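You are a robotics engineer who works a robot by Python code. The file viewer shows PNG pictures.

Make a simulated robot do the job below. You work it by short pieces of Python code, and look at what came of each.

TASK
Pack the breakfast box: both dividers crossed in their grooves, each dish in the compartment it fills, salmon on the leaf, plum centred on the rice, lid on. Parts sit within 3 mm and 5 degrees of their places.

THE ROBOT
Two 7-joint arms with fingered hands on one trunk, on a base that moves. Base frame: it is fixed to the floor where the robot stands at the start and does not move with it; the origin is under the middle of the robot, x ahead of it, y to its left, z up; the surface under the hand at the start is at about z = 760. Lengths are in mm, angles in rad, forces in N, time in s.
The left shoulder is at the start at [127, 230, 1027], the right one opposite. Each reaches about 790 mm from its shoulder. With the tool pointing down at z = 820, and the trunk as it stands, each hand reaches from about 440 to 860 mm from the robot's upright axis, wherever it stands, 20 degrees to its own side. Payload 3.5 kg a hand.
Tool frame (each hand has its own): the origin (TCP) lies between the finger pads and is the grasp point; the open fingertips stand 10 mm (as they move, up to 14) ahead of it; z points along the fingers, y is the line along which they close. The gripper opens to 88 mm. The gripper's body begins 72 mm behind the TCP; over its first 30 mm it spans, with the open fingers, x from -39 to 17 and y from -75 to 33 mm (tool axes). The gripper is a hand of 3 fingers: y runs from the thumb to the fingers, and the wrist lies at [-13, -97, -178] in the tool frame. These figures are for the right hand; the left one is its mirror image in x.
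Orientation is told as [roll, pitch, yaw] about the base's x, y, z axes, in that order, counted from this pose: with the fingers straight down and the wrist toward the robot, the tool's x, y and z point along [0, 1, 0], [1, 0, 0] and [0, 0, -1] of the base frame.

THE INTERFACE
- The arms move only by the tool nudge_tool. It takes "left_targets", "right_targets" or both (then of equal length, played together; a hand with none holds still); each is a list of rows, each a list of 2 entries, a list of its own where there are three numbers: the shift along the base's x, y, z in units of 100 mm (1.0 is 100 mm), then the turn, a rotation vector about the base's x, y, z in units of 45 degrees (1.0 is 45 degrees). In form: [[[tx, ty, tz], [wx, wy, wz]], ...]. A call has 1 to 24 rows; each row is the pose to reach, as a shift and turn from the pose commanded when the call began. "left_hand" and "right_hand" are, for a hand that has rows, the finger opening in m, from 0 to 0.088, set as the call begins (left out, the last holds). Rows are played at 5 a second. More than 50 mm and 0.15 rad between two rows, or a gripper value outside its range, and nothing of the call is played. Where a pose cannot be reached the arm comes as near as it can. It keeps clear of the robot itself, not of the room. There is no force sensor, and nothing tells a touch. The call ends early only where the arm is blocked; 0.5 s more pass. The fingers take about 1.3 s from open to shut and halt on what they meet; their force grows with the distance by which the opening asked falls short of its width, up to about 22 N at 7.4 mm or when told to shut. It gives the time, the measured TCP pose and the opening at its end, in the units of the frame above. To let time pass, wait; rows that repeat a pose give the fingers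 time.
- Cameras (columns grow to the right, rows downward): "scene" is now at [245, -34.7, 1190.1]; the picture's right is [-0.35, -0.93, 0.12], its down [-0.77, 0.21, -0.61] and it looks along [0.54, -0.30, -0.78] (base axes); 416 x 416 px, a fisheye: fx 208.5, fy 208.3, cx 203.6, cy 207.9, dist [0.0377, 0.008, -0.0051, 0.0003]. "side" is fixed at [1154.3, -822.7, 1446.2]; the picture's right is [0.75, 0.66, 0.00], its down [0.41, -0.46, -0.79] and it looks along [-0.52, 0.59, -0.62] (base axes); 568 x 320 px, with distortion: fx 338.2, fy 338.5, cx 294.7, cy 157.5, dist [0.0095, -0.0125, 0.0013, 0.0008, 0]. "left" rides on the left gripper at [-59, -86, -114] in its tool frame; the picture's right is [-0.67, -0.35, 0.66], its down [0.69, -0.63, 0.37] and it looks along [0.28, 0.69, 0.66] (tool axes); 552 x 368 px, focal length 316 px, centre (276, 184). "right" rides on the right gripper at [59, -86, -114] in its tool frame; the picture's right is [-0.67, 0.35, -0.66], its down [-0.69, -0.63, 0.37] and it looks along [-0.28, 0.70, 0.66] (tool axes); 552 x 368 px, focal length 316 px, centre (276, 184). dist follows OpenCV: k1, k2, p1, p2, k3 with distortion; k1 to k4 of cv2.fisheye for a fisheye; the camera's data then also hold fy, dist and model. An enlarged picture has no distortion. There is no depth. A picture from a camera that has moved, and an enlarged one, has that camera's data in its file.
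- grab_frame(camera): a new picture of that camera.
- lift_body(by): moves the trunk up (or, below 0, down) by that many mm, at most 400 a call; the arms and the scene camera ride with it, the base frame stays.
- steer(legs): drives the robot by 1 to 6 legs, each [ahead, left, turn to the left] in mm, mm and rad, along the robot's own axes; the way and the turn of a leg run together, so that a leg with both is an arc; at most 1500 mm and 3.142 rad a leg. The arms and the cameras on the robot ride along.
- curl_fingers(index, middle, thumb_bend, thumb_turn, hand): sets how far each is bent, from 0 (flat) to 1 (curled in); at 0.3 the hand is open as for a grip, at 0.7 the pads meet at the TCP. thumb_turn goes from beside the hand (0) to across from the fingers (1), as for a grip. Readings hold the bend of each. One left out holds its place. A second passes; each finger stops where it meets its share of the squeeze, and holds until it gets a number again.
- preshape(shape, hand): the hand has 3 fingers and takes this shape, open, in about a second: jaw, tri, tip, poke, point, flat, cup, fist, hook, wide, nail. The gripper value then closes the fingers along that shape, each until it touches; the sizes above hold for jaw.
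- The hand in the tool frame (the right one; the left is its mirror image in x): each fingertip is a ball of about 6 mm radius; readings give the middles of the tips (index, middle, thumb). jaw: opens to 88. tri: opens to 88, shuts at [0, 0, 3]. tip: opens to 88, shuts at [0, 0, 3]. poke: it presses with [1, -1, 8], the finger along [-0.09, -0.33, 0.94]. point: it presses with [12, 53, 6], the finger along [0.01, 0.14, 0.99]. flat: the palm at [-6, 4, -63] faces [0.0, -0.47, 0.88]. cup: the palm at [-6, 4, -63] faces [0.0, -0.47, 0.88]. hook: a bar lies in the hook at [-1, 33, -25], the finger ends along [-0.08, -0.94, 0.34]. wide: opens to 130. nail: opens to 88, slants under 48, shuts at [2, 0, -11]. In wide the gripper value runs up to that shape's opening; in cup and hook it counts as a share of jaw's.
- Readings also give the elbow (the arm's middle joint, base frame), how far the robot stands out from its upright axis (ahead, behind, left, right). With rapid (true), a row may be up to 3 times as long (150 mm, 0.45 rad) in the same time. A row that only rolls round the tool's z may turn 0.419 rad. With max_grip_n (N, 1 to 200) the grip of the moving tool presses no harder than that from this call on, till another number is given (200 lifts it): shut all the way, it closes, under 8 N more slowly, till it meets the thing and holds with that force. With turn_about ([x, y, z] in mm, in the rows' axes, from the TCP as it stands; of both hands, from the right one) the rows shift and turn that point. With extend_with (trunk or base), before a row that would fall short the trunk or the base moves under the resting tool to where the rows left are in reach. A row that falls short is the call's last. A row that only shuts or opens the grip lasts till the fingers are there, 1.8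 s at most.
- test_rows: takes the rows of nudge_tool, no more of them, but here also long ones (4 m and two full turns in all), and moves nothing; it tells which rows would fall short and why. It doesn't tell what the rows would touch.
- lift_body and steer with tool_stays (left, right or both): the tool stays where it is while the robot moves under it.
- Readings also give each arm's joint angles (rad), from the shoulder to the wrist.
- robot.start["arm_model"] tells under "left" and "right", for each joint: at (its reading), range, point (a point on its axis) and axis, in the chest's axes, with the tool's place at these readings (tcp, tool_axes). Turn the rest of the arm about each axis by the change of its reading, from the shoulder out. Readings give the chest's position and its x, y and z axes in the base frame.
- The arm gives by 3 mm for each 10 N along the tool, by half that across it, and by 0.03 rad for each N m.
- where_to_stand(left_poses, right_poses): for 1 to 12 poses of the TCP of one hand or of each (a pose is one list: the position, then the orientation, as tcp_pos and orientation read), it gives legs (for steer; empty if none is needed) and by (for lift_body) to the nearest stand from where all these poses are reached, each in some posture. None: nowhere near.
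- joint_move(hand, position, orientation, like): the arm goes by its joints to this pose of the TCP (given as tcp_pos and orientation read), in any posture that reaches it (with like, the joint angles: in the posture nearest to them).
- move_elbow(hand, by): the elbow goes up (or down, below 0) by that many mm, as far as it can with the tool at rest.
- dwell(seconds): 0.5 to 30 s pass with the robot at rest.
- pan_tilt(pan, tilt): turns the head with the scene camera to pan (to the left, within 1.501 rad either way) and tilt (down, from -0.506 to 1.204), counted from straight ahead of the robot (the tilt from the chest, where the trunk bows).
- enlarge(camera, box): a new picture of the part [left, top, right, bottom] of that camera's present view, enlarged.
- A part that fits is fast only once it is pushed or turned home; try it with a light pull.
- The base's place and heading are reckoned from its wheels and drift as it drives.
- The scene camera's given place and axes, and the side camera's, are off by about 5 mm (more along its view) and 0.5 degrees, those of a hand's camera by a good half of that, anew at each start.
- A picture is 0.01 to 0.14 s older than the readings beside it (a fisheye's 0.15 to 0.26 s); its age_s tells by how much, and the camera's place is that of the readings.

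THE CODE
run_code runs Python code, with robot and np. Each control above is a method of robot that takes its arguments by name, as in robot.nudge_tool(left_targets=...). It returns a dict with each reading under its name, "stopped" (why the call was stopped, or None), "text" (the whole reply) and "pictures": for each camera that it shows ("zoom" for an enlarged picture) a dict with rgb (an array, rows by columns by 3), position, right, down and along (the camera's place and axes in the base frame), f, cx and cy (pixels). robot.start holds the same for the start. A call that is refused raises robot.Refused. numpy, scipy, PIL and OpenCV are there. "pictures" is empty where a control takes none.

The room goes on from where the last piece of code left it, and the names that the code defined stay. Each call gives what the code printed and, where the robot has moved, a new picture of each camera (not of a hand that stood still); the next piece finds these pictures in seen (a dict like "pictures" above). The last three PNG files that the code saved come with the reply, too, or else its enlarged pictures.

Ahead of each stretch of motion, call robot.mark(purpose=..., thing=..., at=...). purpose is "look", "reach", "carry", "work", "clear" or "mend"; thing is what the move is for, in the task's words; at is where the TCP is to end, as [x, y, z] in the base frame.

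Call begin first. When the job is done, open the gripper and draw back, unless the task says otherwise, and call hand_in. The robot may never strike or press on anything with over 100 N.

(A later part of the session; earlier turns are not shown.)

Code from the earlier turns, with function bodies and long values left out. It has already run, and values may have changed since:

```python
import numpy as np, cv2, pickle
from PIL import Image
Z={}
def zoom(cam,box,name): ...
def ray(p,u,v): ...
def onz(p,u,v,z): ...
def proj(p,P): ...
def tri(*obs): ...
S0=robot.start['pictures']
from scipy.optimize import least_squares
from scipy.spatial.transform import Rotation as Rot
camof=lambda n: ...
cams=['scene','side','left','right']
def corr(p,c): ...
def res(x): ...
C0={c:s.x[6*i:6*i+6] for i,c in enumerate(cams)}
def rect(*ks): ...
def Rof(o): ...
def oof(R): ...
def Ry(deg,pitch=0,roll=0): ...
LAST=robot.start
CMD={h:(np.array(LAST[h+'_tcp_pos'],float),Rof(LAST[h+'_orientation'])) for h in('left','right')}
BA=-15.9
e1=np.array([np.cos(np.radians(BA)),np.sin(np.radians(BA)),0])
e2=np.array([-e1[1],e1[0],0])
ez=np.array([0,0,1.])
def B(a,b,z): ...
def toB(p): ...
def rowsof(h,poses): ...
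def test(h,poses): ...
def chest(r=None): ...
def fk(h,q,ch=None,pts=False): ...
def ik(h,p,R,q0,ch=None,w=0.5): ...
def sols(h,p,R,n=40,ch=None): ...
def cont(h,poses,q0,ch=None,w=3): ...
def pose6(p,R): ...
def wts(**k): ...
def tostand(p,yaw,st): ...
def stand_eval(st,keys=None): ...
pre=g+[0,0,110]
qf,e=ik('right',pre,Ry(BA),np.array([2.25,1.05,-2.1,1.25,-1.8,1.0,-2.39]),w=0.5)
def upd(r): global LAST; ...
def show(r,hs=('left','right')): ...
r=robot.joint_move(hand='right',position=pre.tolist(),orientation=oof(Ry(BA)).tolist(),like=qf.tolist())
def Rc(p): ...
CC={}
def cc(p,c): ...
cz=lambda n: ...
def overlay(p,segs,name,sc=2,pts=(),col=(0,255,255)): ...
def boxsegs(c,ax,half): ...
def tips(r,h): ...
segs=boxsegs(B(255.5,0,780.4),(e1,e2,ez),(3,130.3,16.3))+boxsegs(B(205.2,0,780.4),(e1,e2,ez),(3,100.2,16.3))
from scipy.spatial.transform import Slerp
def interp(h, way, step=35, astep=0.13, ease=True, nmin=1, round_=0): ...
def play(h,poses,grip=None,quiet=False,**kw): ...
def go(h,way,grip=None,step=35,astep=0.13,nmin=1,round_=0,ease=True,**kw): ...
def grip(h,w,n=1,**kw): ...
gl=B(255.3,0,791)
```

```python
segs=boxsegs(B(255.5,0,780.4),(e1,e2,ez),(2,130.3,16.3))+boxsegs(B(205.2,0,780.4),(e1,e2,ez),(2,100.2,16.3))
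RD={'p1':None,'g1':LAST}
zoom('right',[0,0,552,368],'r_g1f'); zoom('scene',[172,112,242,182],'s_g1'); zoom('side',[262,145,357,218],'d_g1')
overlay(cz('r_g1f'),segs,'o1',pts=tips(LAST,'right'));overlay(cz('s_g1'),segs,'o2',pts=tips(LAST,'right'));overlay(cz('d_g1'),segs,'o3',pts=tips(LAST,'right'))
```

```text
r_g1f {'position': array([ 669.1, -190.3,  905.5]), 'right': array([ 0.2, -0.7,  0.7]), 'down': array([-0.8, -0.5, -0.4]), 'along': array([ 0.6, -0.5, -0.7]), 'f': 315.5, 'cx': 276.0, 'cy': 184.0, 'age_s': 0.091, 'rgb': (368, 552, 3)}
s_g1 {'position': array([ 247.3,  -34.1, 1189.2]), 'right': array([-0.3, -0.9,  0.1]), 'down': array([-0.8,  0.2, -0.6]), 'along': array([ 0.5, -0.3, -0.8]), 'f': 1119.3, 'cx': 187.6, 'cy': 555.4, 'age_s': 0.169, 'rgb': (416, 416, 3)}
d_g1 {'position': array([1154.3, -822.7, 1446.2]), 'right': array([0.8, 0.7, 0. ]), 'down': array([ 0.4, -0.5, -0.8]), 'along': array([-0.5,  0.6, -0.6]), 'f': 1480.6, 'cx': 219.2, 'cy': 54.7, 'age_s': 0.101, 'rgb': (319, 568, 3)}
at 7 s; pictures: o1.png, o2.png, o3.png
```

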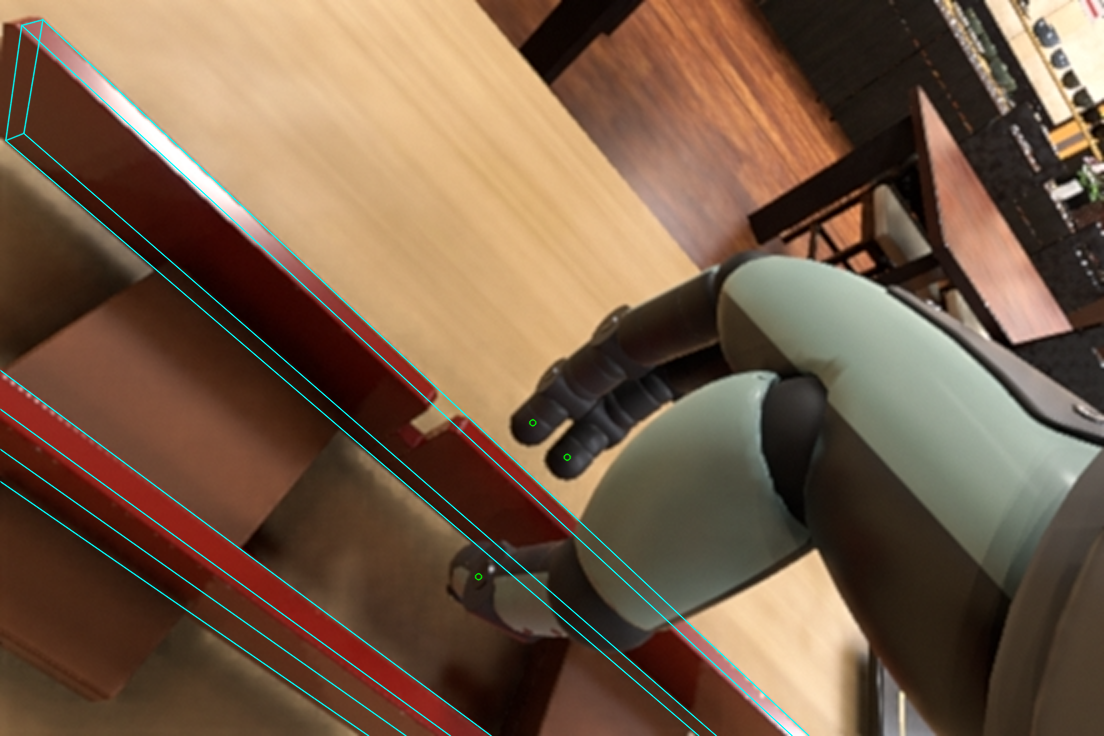

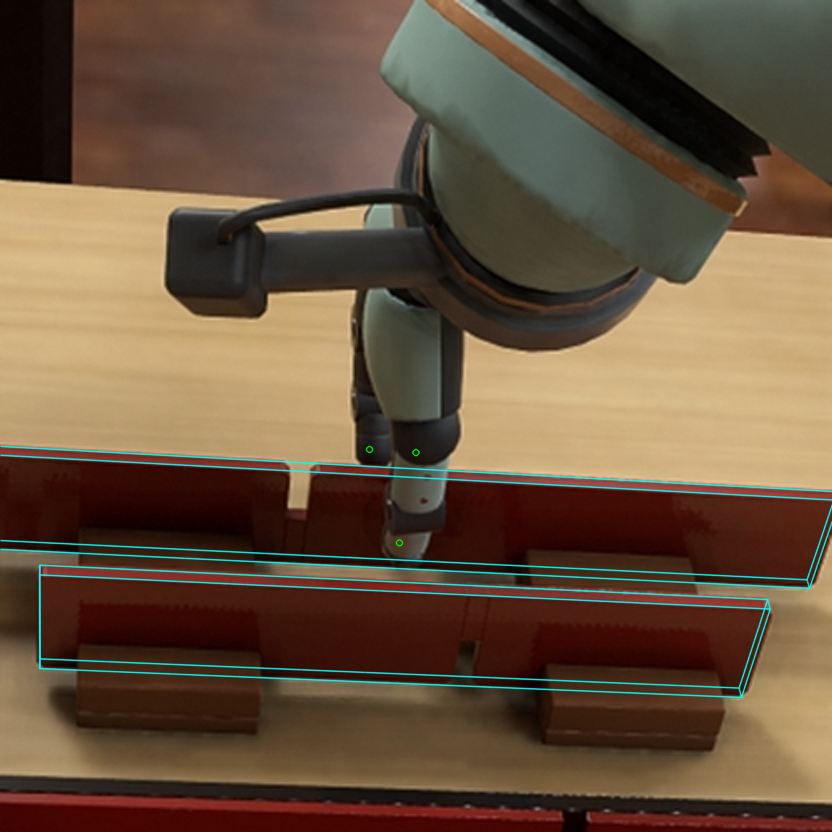

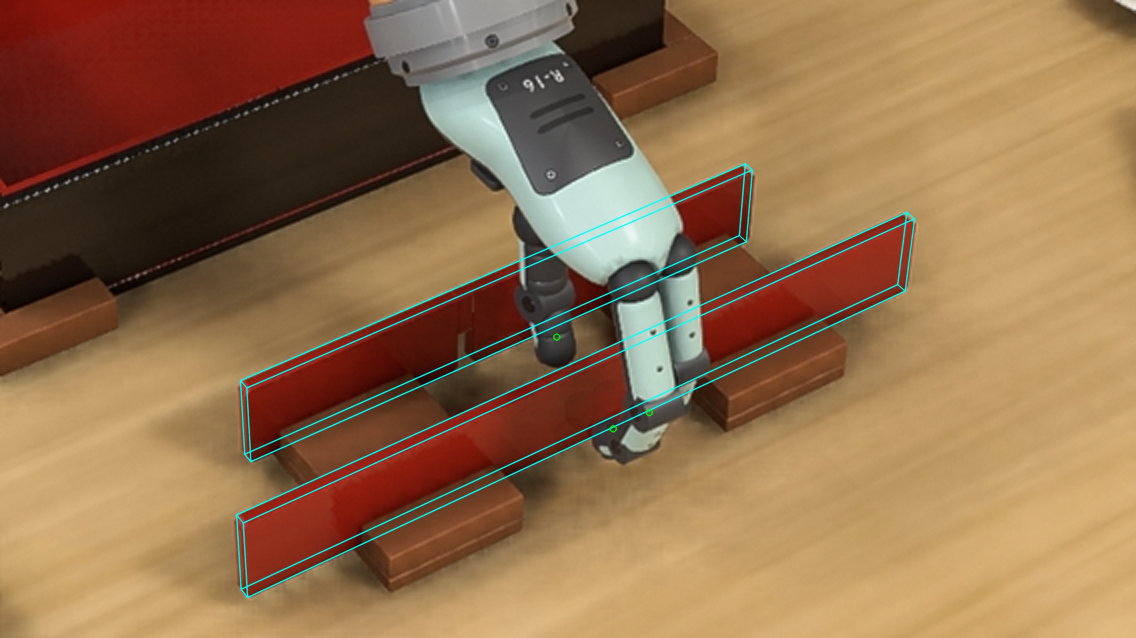

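```python
r=grip('right',0.0)
zoom('right',[0,0,552,368],'r_c1'); RD['c1']=LAST
robot.mark(purpose='carry',thing='long divider',at=B(18.9,0,850).tolist())
go('right',[(gl+[0,0,60],Ry(BA))],step=18)
zoom('right',[0,0,552,368],'r_l1'); RD['l1']=LAST
zoom('scene',[155,105,255,185],'s_l1'); zoom('side',[262,135,362,208],'d_l1')
```

```text
t 9.3 stopped None
right [735.2, -269.5, 791.3] [0.0, -0.06, -15.58] open 0.0 q [2.09, 0.98, -2.1, 1.29, -1.96, 0.84, -2.12] tips [[5.2, 2.1, 4.4], [-11.5, 2.5, 3.3], [0.5, -7.4, 1.6]]
chest [73.5, -0.6, 1009.0] base [0.5, -3.2, 0.002]
r_c1 {'position': array([ 669.3, -190.1,  905.7]), 'right': array([ 0.2, -0.7,  0.7]), 'down': array([-0.8, -0.5, -0.4]), 'along': array([ 0.6, -0.5, -0.7]), 'f': 315.5, 'cx': 276.0, 'cy': 184.0, 'age_s': 0.089, 'rgb': (368, 552, 3)}
t 10.8 stopped None
right [733.8, -268.9, 850.4] [0.11, 0.06, -15.81] open 0.0 q [2.2, 1.02, -2.08, 1.3, -1.88, 0.94, -2.26] tips [[5.9, 2.5, 4.3], [-8.1, 3.1, 4.1], [0.5, -7.4, 1.6]]
chest [73.3, -0.7, 1008.9] base [0.5, -3.2, 0.002]
r_l1 {'position': array([ 668.5, -191.1,  964. ]), 'right': array([ 0.2, -0.7,  0.7]), 'down': array([-0.8, -0.5, -0.4]), 'along': array([ 0.6, -0.5, -0.7]), 'f': 315.5, 'cx': 276.0, 'cy': 184.0, 'age_s': 0.104, 'rgb': (368, 552, 3)}
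s_l1 {'position': array([ 247.3,  -34.2, 1189.1]), 'right': array([-0.3, -0.9,  0.1]), 'down': array([-0.8,  0.2, -0.6]), 'along': array([ 0.5, -0.3, -0.8]), 'f': 789.2, 'cx': 201.8, 'cy': 465.7, 'age_s': 0.182, 'rgb': (416, 416, 3)}
d_l1 {'position': array([1154.3, -822.7, 1446.2]), 'right': array([0.8, 0.7, 0. ]), 'down': array([ 0.4, -0.5, -0.8]), 'along': array([-0.5,  0.6, -0.6]), 'f': 1480.6, 'cx': 208.2, 'cy': 98.4, 'age_s': 0.113, 'rgb': (319, 568, 3)}
at 11 s; pictures: scene, right, side, r_l1.png, s_l1.png, d_l1.png
```

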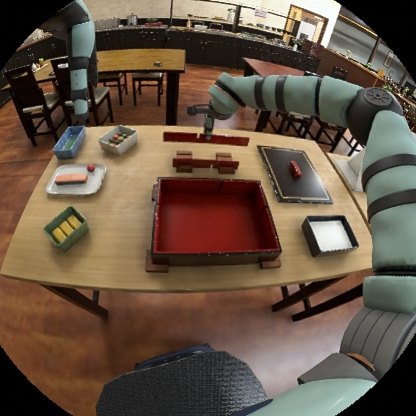

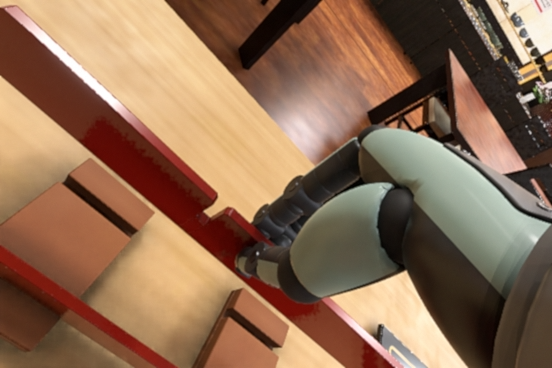

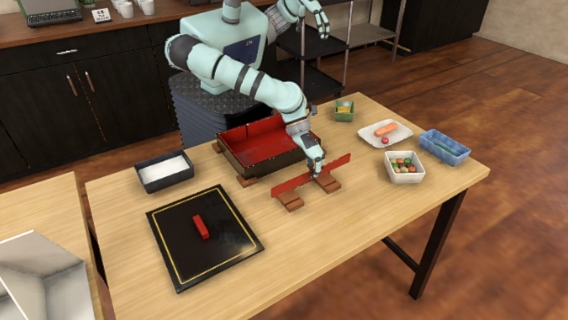

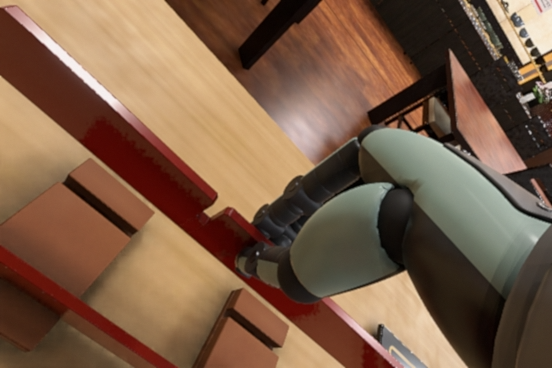

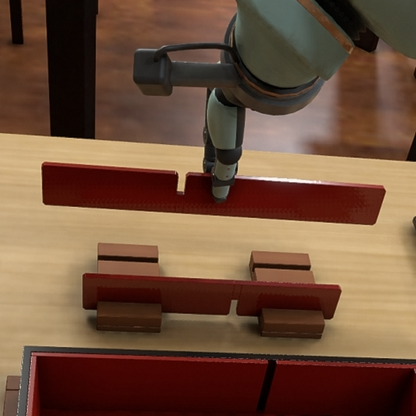

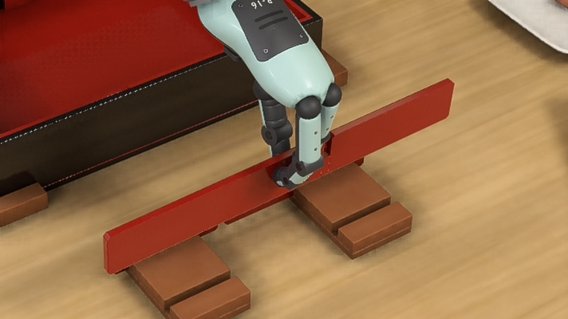

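```python
from scipy.ndimage import map_coordinates, gaussian_filter
from scipy.spatial import ConvexHull
def edge_pts(p,a,b,n,rng_px,pol=0,ch=None,out=None,thr=4,sm=0.7):
    # samples along 3D segment a-b; returns (t, found uv, normal, strength)
    key='_f%s'%sm
    if key not in p: p[key]=gaussian_filter(p['rgb'].astype(float),(sm,sm,0))
    im=p[key];H,W=im.shape[:2];res=[]
    for t in (np.arange(n)+.5)/n:
        P=a+(b-a)*t
        if (P-p['position'])@p['along']<10: continue
        uv=proj(p,P);d=proj(p,P+(b-a)/np.linalg.norm(b-a))-uv
        if np.linalg.norm(d)<1e-6: continue
        d/=np.linalg.norm(d);nn=np.array([-d[1],d[0]])
        if out is not None and (uv-out)@nn<0: nn=-nn
        s=np.arange(-rng_px-1,rng_px+1.01,0.25)
        Q=uv[None,None]+s[:,None,None]*nn+np.array([-2,-1,0,1,2])[None,:,None]*d-0.5
        if Q[...,0].min()<0 or Q[...,0].max()>W-1 or Q[...,1].min()<0 or Q[...,1].max()>H-1: continue
        pr=np.stack([map_coordinates(im[...,c],[Q[...,1],Q[...,0]],order=1).mean(1) for c in range(3)],1)
        gr=pr[8:]-pr[:-8];ss=s[4:-4]
        if ch is None: m=np.linalg.norm(gr,axis=1)
        else:
            m=gr@np.array(ch,float); m=m*pol if pol else np.abs(m)
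        i=m.argmax()
        if m[i]<thr or i==0 or i==len(m)-1: continue
        lo=i;hi=i
        while lo>0 and m[lo-1]>0.7*m[i]: lo-=1
        while hi<len(m)-1 and m[hi+1]>0.7*m[i]: hi+=1
        w=m[lo:hi+1]-0.7*m[i]; so=(ss[lo:hi+1]*w).sum()/w.sum()
        res.append((t,uv+so*nn,nn,m[i]))
    return res
def hull_edges(p,V):
    uv=proj(p,V);h=ConvexHull(uv).vertices
    return [(h[i],h[(i+1)%len(h)]) for i in range(len(h))],uv.mean(0)
import itertools
SG=np.array(list(itertools.product((-1,1),repeat=3)),float)
def plateV(x,T):  # x: pose in the tool frame (6), half length, half thick, half height
    V=SG*x[6:9]; V=V@Rot.from_rotvec(x[3:6]).as_matrix().T+x[:3]
    return V@T[1].T+T[0]
def Tof(r,h): return np.array(r[h+'_tcp_pos'],float),Rof(r[h+'_orientation'])
def fit_plate(x,views,sig,rngs=(10,5,3),ch=(0,1,0)):
    x0=np.array(x,float);x=x0.copy()
    for rg in rngs:
        M=[]
        for p,T in views:
            V=plateV(x,T);E,c=hull_edges(p,V)
            for i,j in E:
                L=np.linalg.norm(V[i]-V[j])
                if L<15: continue
                for t,uv,nn,m in edge_pts(p,V[i],V[j],int(L/4) if L>100 else 12,rg,1,ch,c,thr=15):
                    if min(t,1-t)*L>5: M.append((p,T,i,j,t,uv,nn))
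        def f(x):
            r=[]
            for p,T in views:
                V=plateV(x,T);m=[k for k in M if k[0] is p]
                if not m: continue
                P=np.array([V[k[2]]+(V[k[3]]-V[k[2]])*k[4] for k in m])
                r+=list(((proj(p,P)-np.array([k[5] for k in m]))*np.array([k[6] for k in m])).sum(1))
            return np.r_[r,(x-x0)/sig]
        s=least_squares(f,x,loss='cauchy',f_scale=0.7,x_scale=sig);x=s.x
    print('n',len(M),'med',np.median(np.abs(s.fun[:len(M)])).round(2),'pos',x[:3].round(2).tolist(),'rot',np.degrees(x[3:6]).round(2).tolist(),'half',x[6:].round(2).tolist())
    return x
def psegs(V): return [(V[i],V[j]) for i in range(8) for j in range(i) if (SG[i]!=SG[j]).sum()==1]
T=Tof(RD['l1'],'right')
views=[(cz(n),T) for n in('r_l1','s_l1','d_l1')]
sig=np.array([3,3,3,.05,.05,.05,.5,.3,.5])
xl=fit_plate([0,-1.5,10.5,0,0,0,130.3,2,16.2],views,sig)
for i,(p,_) in enumerate(views): overlay(p,psegs(plateV(xl,T)),'o%d'%(i+1))
```

```text
n 312 med 0.18 pos [-0.9, -1.09, 11.21] rot [3.9, 0.69, -0.57] half [130.77, 2.69, 15.53]
at 11 s; pictures: o1.png, o2.png, o3.png
```

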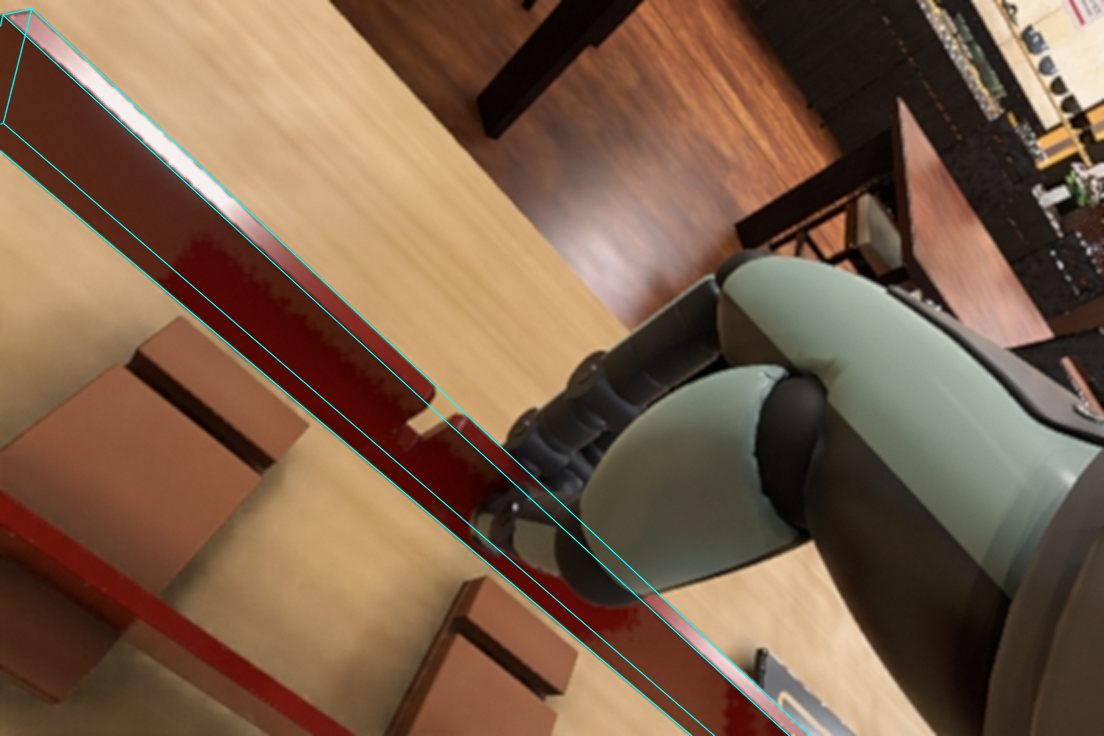

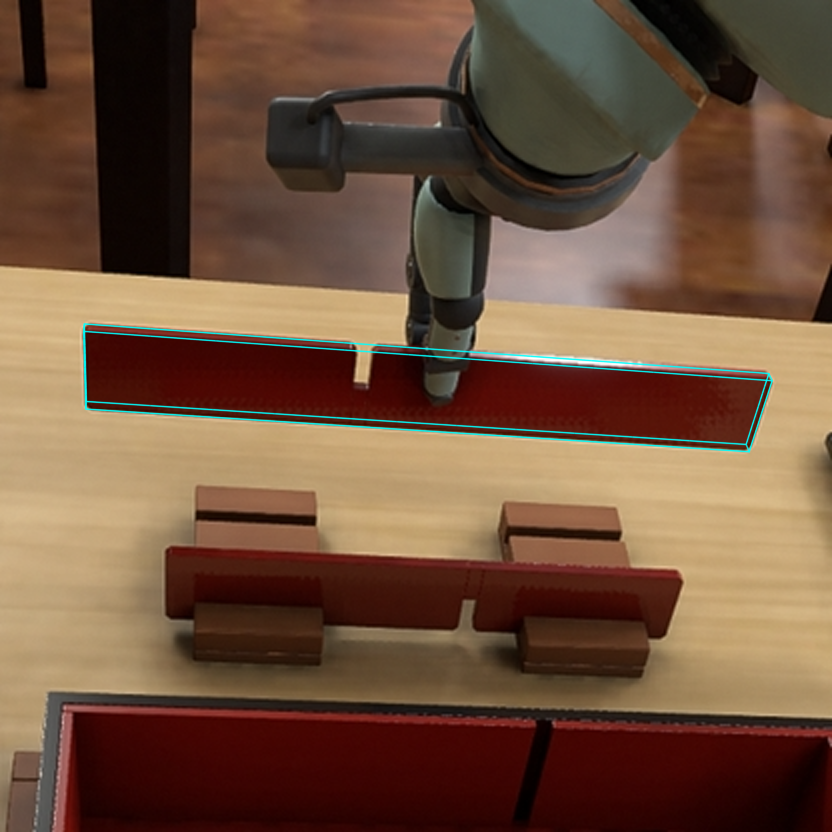

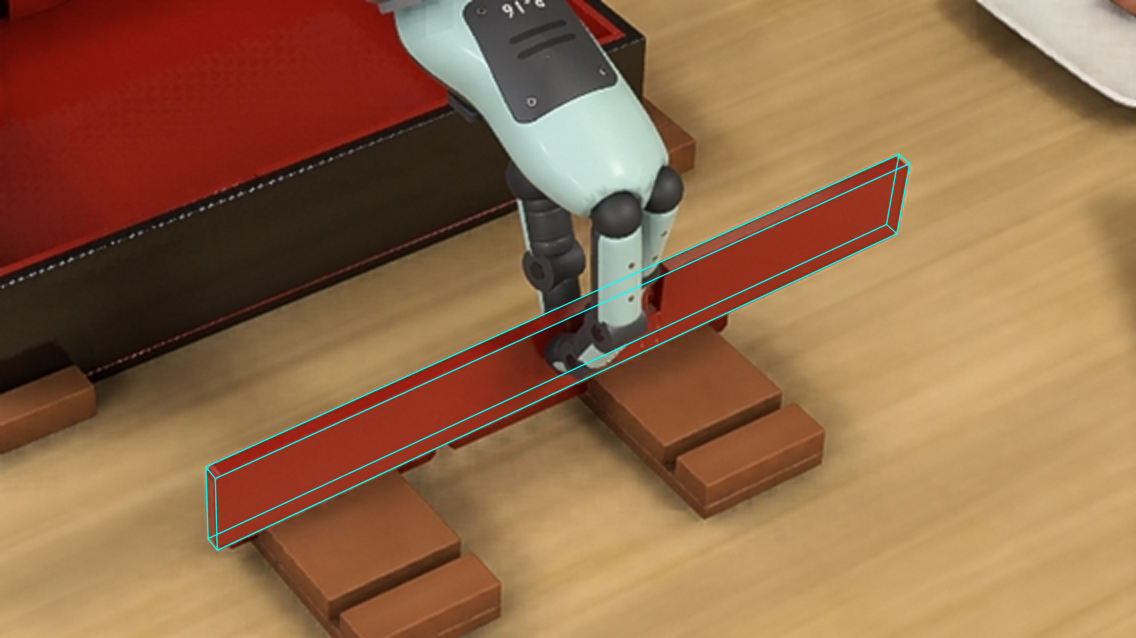

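```python
zoom('left',[452,190,544,252],'l_gL'); zoom('scene',[226,172,296,242],'s_gR'); zoom('scene',[128,168,198,238],'s_gL')
```

```text
l_gL {'position': array([ 409.2,  -54.6, 1217.2]), 'right': array([-0.4, -0.7, -0.7]), 'down': array([-0.6,  0.7, -0.4]), 'along': array([ 0.7,  0.3, -0.7]), 'f': 1872.5, 'cx': -1041.7, 'cy': -35.6, 'age_s': 0.085, 'rgb': (368, 552, 3)}
s_gR {'position': array([ 247.3,  -34.2, 1189.1]), 'right': array([-0.3, -0.9,  0.1]), 'down': array([-0.8,  0.2, -0.6]), 'along': array([ 0.5, -0.3, -0.8]), 'f': 1132.1, 'cx': -122.3, 'cy': 213.2, 'age_s': 0.182, 'rgb': (416, 416, 3)}
s_gL {'position': array([ 247.3,  -34.2, 1189.1]), 'right': array([-0.3, -0.9,  0.1]), 'down': array([-0.8,  0.2, -0.6]), 'along': array([ 0.5, -0.3, -0.8]), 'f': 1174.4, 'cx': 447.6, 'cy': 237.5, 'age_s': 0.182, 'rgb': (416, 416, 3)}
at 11 s; pictures: l_gL.png, s_gR.png, s_gL.png
```

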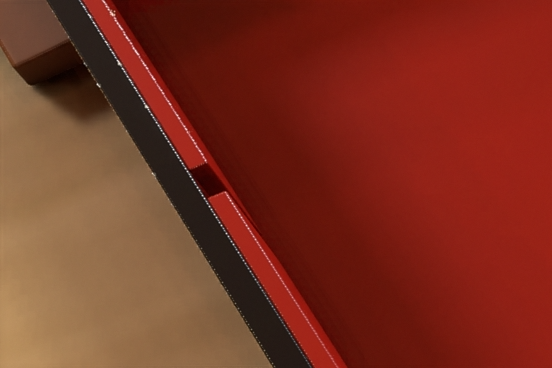

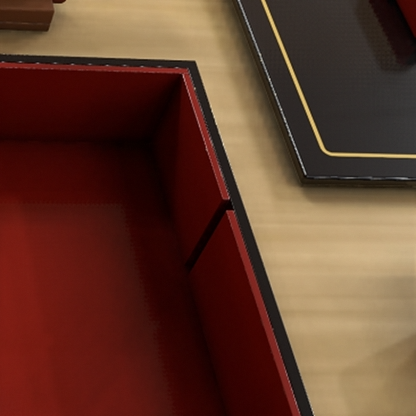

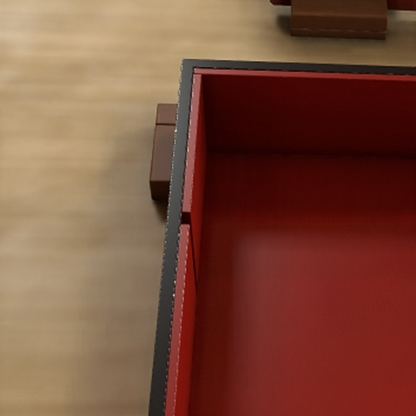

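```python
np.set_printoptions(precision=2,suppress=True)
for uv in[(190,169),(206,163),(209,198),(226,192),(153,173)]: print(toB(onz(cz('l_gL'),*uv,816.4)))
for uv in[(182,211),(191,211),(180,224),(189,224)]: print(toB(onz(cz('s_gL'),*uv,816.4)))
for uv in[(222,200),(229,200),(226,211),(234,211)]: print(toB(onz(cz('s_gR'),*uv,816.4)))
def big(name,box,sc=4,out=None):
    im=Z[name]['rgb'][box[1]:box[3],box[0]:box[2]]
    im=cv2.resize(im,None,fx=sc,fy=sc,interpolation=cv2.INTER_CUBIC)
    im=(255*(im/255.)**0.7).astype(np.uint8)
    for u in range((box[0]//20+1)*20,box[2],20):
        cv2.line(im,((u-box[0])*sc,0),((u-box[0])*sc,8),(0,255,255),1);cv2.putText(im,str(u),((u-box[0])*sc-10,20),0,0.35,(0,255,255),1)
    for v in range((box[1]//20+1)*20,box[3],20):
        cv2.line(im,(0,(v-box[1])*sc),(8,(v-box[1])*sc),(0,255,255),1);cv2.putText(im,str(v),(10,(v-box[1])*sc+4),0,0.35,(0,255,255),1)
    Image.fromarray(im).save((out or name+'_big')+'.png')
zoom('right',[0,0,92,61],'r_end');zoom('right',[170,175,262,236],'r_notch')
big('l_gL',[150,130,270,240],6);big('r_end',[0,0,552,368],1);big('r_notch',[0,0,552,368],1)
```

```text
[ 21.89 131.46 816.4 ]
[ 21.76 128.64 816.4 ]
[ 15.53 131.38 816.4 ]
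[ 15.35 128.44 816.4 ]
[ 23.93 137.17 816.4 ]
[ 21.84 131.39 816.4 ]
[ 21.92 127.91 816.4 ]
[ 15.3  131.73 816.4 ]
[ 15.37 128.28 816.4 ]
[  20.87 -127.7   816.4 ]
[  20.94 -130.97  816.4 ]
[  14.77 -127.91  816.4 ]
[  14.84 -131.62  816.4 ]
r_end {'position': array([ 668.5, -191.1,  964. ]), 'right': array([ 0.15, -0.74,  0.65]), 'down': array([-0.79, -0.49, -0.37]), 'along': array([ 0.59, -0.46, -0.66]), 'f': 1892.8, 'cx': 1656.0, 'cy': 1104.0, 'age_s': 0.104, 'rgb': (368, 552, 3)}
r_notch {'position': array([ 668.5, -191.1,  964. ]), 'right': array([ 0.15, -0.74,  0.65]), 'down': array([-0.79, -0.49, -0.37]), 'along': array([ 0.59, -0.46, -0.66]), 'f': 1892.8, 'cx': 636.0, 'cy': 55.0, 'age_s': 0.104, 'rgb': (368, 552, 3)}
at 11 s; pictures: l_gL_big.png, r_end_big.png, r_notch_big.png
```

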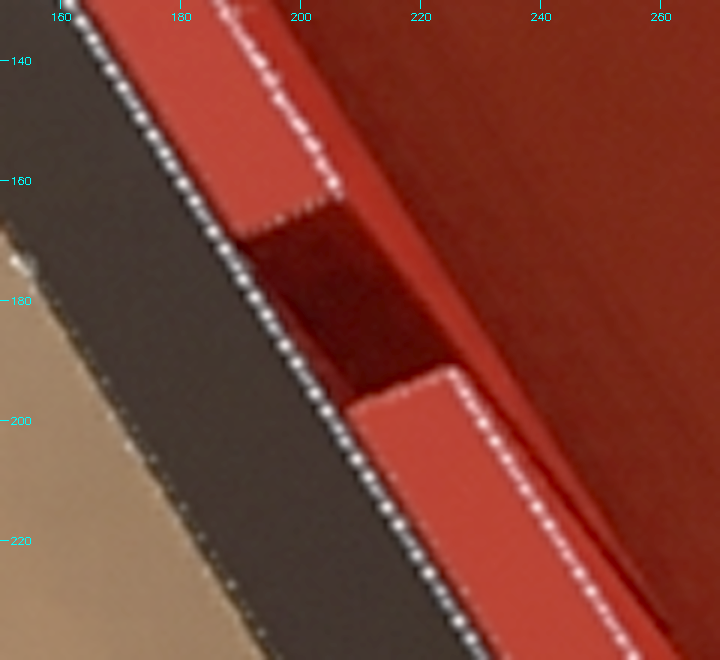

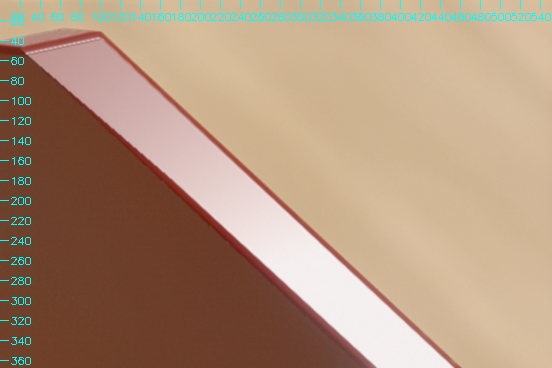

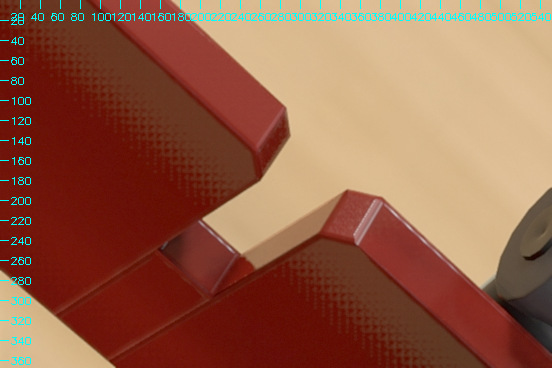

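```python
T=Tof(RD['l1'],'right')
def totool(P,T): return (np.array(P)-T[0])@T[1]
p=cz('r_notch')
ztop=(plateV(xl,T)[:,2]).max()
for uv in[(254,150),(285,107),(356,245),(382,198)]: print('top',totool(onz(p,*uv,ztop),T))
for uv in[(27,53),(102,34)]: print('end',totool(onz(cz('r_end'),*uv,ztop),T))
# notch side lines on the facing side: tilt from the vanishing direction
def line_n(p,a,b):
    n=np.cross(ray(p,*a)[1],ray(p,*b)[1]);return n/np.linalg.norm(n)
for a,b in[((260,181),(57,316)),((321,237),(107,360))]:
    n=line_n(p,a,b)@T[1]; print('plane normal in tool',n,'tilt about x if none about y',np.degrees(np.arctan2(n[2],n[1])))
zoom('side',[262,180,300,204],'d_e1');zoom('side',[330,140,368,164],'d_e2')
print(Z['d_e1']['f'])
overlay(cz('d_e1'),psegs(plateV(xl,T)),'o1');overlay(cz('r_notch'),psegs(plateV(xl,T)),'o2')
```

```text
top [33.05 -3.69 -6.28]
top [33.08  0.96 -6.29]
top [22.95 -3.79 -6.3 ]
top [23.22  0.91 -6.31]
end [128.98  -3.49  -6.09]
end [128.97   1.09  -6.1 ]
plane normal in tool [0.96 0.29 0.02] tilt about x if none about y 3.6592248469430606
plane normal in tool [0.93 0.37 0.01] tilt about x if none about y 0.9138714647096736
d_e1 {'position': array([1154.3, -822.7, 1446.2]), 'right': array([0.75, 0.66, 0.  ]), 'down': array([ 0.41, -0.46, -0.79]), 'along': array([-0.52,  0.59, -0.62]), 'f': 4509.4, 'cx': 466.4, 'cy': -300.1, 'age_s': 0.113, 'rgb': (319, 568, 3)}
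d_e2 {'position': array([1154.3, -822.7, 1446.2]), 'right': array([0.75, 0.66, 0.  ]), 'down': array([ 0.41, -0.46, -0.79]), 'along': array([-0.52,  0.59, -0.62]), 'f': 4509.4, 'cx': -439.4, 'cy': 232.8, 'age_s': 0.113, 'rgb': (319, 568, 3)}
4509.4
at 11 s; pictures: d_e2.png, o1.png, o2.png
```

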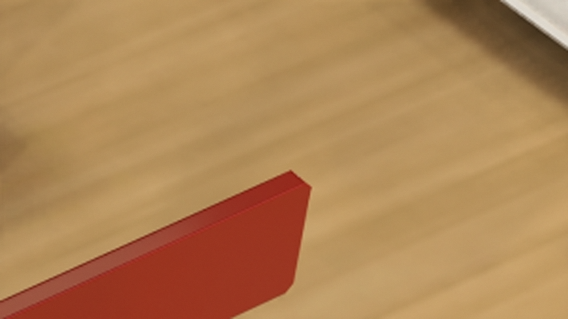

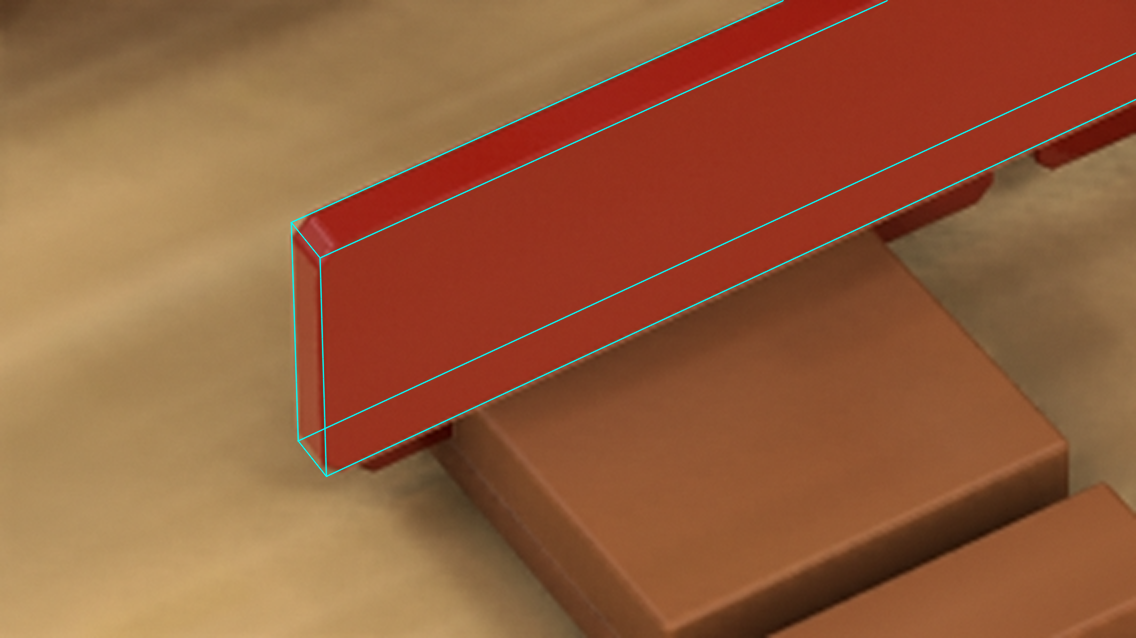

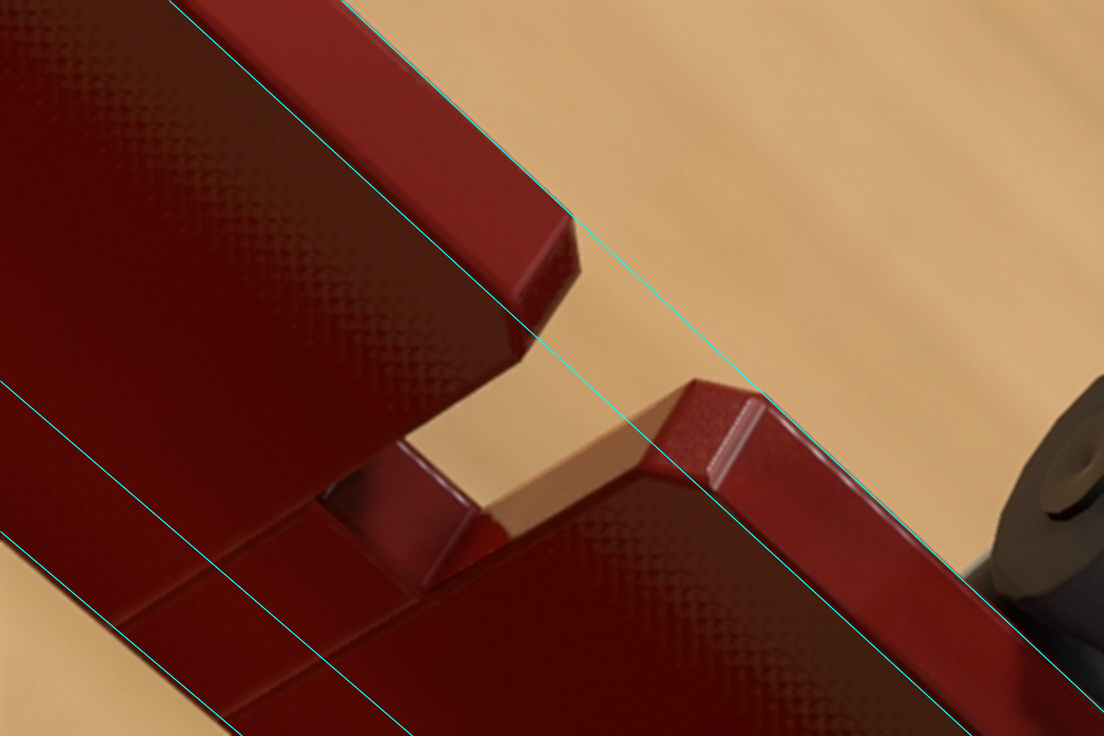

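```python
def tool_for(x,Pobj,Robj):
    Rx=Rot.from_rotvec(x[3:6]).as_matrix(); R=Robj@Rx.T
    return Pobj-R@x[:3],R
hov=tool_for(xl,B(18.5,0,816.4+15.7+9),Ry(BA+180));print(hov[0],np.degrees(oof(hov[1])))
p0=CMD['right'][0]
way=[]
for t in(0.25,0.5,0.75):
    q=p0*(1-t)+hov[0]*t; q[2]=885 if t<0.7 else 880; way.append((q,Ry(BA-180*t)))
way+=[(hov[0]+[0,0,12],hov[1]),hov]
rows=interp('right',way,step=35,astep=0.145,round_=20);print(len(rows))
test('right',rows[-24:] if len(rows)>24 else rows);
```

```text
[ 505.29 -206.07  852.35] [ -0.68  -3.91 163.56]
24
right hand would fall short: row 24 (row 24: joint 7 at its end (1 is at the shoulder); short by 3.0 mm and 2.094 rad; another posture of the arm reaches the last pose; with extend_with the robot looks for a place from which the rows are in reach)
right fingertips at the last pose, as now bent (base frame): [[500.0, -211.0, 849.0], [504.0, -197.0, 849.0], [513.0, -208.0, 850.0]]
at 11 s; pictures: scene, side
```

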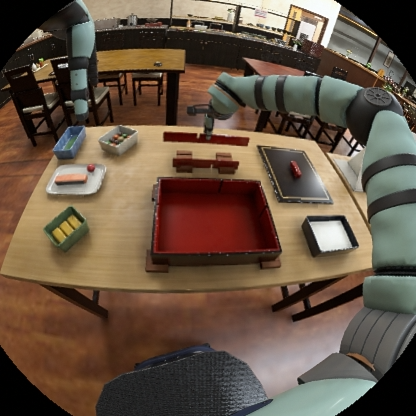

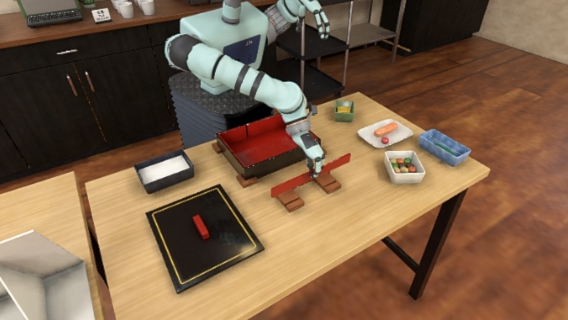

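```python
def rowsof(h,poses):
    p0,Rc_=CMD[h];out=[];prev=np.zeros(3)
    for p,R in poses:
        rv=Rot.from_matrix(R@Rc_.T).as_rotvec();a=np.linalg.norm(rv)
        if a>1:
            alt=rv-2*np.pi*rv/a
            if np.linalg.norm(alt-prev)<np.linalg.norm(rv-prev): rv=alt
        prev=rv; out.append([((np.array(p)-p0)/100).tolist(),(rv/(np.pi/4)).tolist()])
    return out
r=test('right',rows)
if 'fall short' not in r['text']:
    robot.mark(purpose='carry',thing='long divider',at=B(18.5,0,793).tolist())
    play('right',rows)
    RD['h1']=LAST
    zoom('right',[0,0,552,368],'r_h1');zoom('scene',[140,160,290,240],'s_h1');zoom('side',[210,100,330,180],'d_h1')
```

```text
every row is in reach
right fingertips at the last pose, as now bent (base frame): [[500.0, -211.0, 849.0], [504.0, -197.0, 849.0], [513.0, -208.0, 850.0]]
t 16.0 stopped None
right [505.0, -206.7, 852.4] [-0.8, -4.13, 163.64] open 0.0 q [2.15, 1.07, -1.94, 1.46, -1.24, 2.04, 0.2] tips [[5.9, 2.5, 4.3], [-9.9, 3.3, 4.2], [0.4, -7.9, 2.0]]
chest [74.9, -1.2, 1005.8] base [0.5, -3.2, 0.002]
r_h1 {'position': array([ 578.8, -290.2,  959.3]), 'right': array([-0.1 ,  0.72,  0.69]), 'down': array([ 0.77,  0.49, -0.4 ]), 'along': array([-0.63,  0.49, -0.6 ]), 'f': 315.5, 'cx': 276.0, 'cy': 184.0, 'age_s': 0.098, 'rgb': (368, 552, 3)}
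s_h1 {'position': array([ 249.2,  -34. , 1185.9]), 'right': array([-0.34, -0.93,  0.12]), 'down': array([-0.77,  0.21, -0.6 ]), 'along': array([ 0.54, -0.3 , -0.79]), 'f': 545.5, 'cx': 173.6, 'cy': 230.3, 'age_s': 0.176, 'rgb': (416, 416, 3)}
d_h1 {'position': array([1154.3, -822.7, 1446.2]), 'right': array([0.75, 0.66, 0.  ]), 'down': array([ 0.41, -0.46, -0.79]), 'along': array([-0.52,  0.59, -0.62]), 'f': 1348.5, 'cx': 382.5, 'cy': 229.3, 'age_s': 0.108, 'rgb': (319, 568, 3)}
at 16 s; pictures: scene, right, side, r_h1.png, s_h1.png, d_h1.png
```

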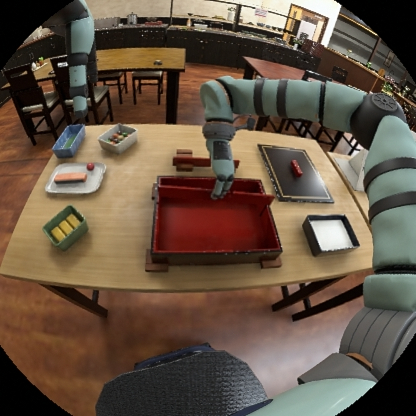

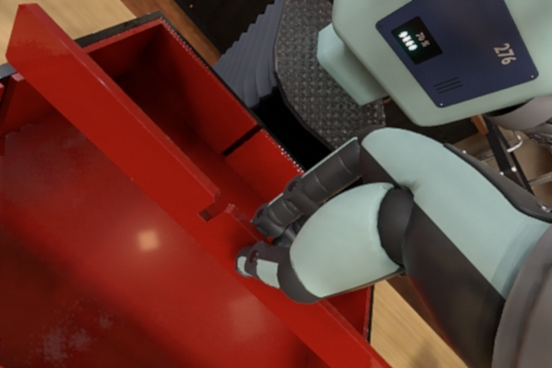

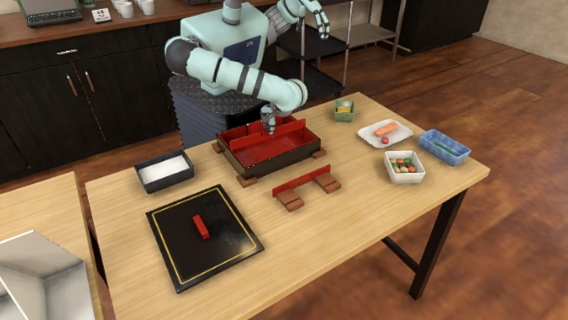

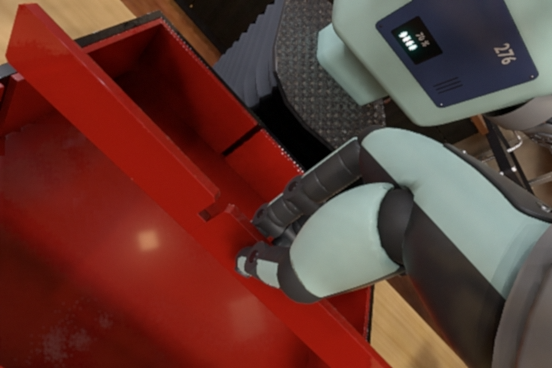

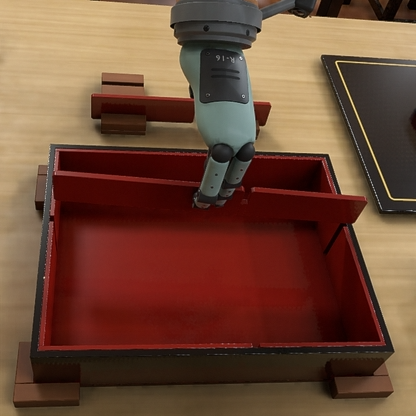

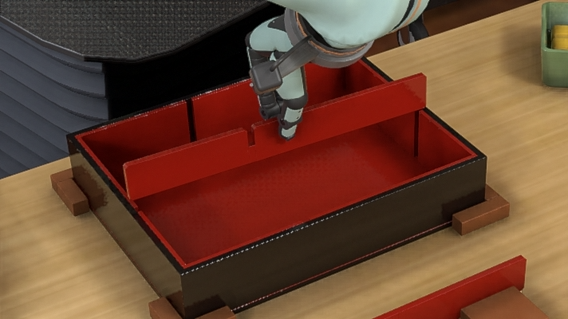

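```python
zoom('scene',[146,174,176,204],'s_hL');zoom('scene',[250,186,280,216],'s_hR');zoom('side',[218,128,254,152],'d_hR');zoom('side',[282,114,318,138],'d_hL');zoom('right',[0,0,180,120],'r_hR');zoom('left',[455,185,545,245],'l_hL')
def sheet(ims,name,cols=2):
    H=max(i.shape[0] for i in ims);W=max(i.shape[1] for i in ims);rows=(len(ims)+cols-1)//cols
    S=np.zeros((H*rows,W*cols,3),np.uint8)
    for k,i in enumerate(ims): S[k//cols*H:k//cols*H+i.shape[0],k%cols*W:k%cols*W+i.shape[1]]=i
    Image.fromarray(S).save(name+'.png')
def gam(im,g=0.7): return (255*(im/255.)**g).astype(np.uint8)
sheet([gam(Z[n]['rgb']) for n in('s_hL','s_hR')],'o1');sheet([gam(Z[n]['rgb']) for n in('d_hR','d_hL')],'o2');sheet([gam(Z[n]['rgb']) for n in('r_hR','l_hL')],'o3')
```

```text
s_hL {'position': array([ 249.2,  -34. , 1185.9]), 'right': array([-0.34, -0.93,  0.12]), 'down': array([-0.77,  0.21, -0.6 ]), 'along': array([ 0.54, -0.3 , -0.79]), 'f': 1551.9, 'cx': 532.2, 'cy': 352.7, 'age_s': 0.176, 'rgb': (416, 416, 3)}
s_hR {'position': array([ 249.2,  -34. , 1185.9]), 'right': array([-0.34, -0.93,  0.12]), 'down': array([-0.77,  0.21, -0.6 ]), 'along': array([ 0.54, -0.3 , -0.79]), 'f': 1551.9, 'cx': -264.8, 'cy': 261.5, 'age_s': 0.176, 'rgb': (416, 416, 3)}
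d_hR {'position': array([1154.3, -822.7, 1446.2]), 'right': array([0.75, 0.66, 0.  ]), 'down': array([ 0.41, -0.46, -0.79]), 'along': array([-0.52,  0.59, -0.62]), 'f': 4509.4, 'cx': 1067.1, 'cy': 392.9, 'age_s': 0.108, 'rgb': (319, 568, 3)}
d_hL {'position': array([1154.3, -822.7, 1446.2]), 'right': array([0.75, 0.66, 0.  ]), 'down': array([ 0.41, -0.46, -0.79]), 'along': array([-0.52,  0.59, -0.62]), 'f': 4493.6, 'cx': 213.6, 'cy': 577.9, 'age_s': 0.108, 'rgb': (319, 568, 3)}
r_hR {'position': array([ 578.8, -290.2,  959.3]), 'right': array([-0.1 ,  0.72,  0.69]), 'down': array([ 0.77,  0.49, -0.4 ]), 'along': array([-0.63,  0.49, -0.6 ]), 'f': 967.5, 'cx': 846.4, 'cy': 564.3, 'age_s': 0.098, 'rgb': (368, 552, 3)}
l_hL {'position': array([ 409.4,  -54.4, 1217.2]), 'right': array([-0.35, -0.67, -0.66]), 'down': array([-0.63,  0.69, -0.36]), 'along': array([ 0.69,  0.29, -0.66]), 'f': 1934.9, 'cx': -1097.9, 'cy': -6.1, 'age_s': 0.112, 'rgb': (368, 552, 3)}
at 16 s; pictures: o1.png, o2.png, o3.png
```

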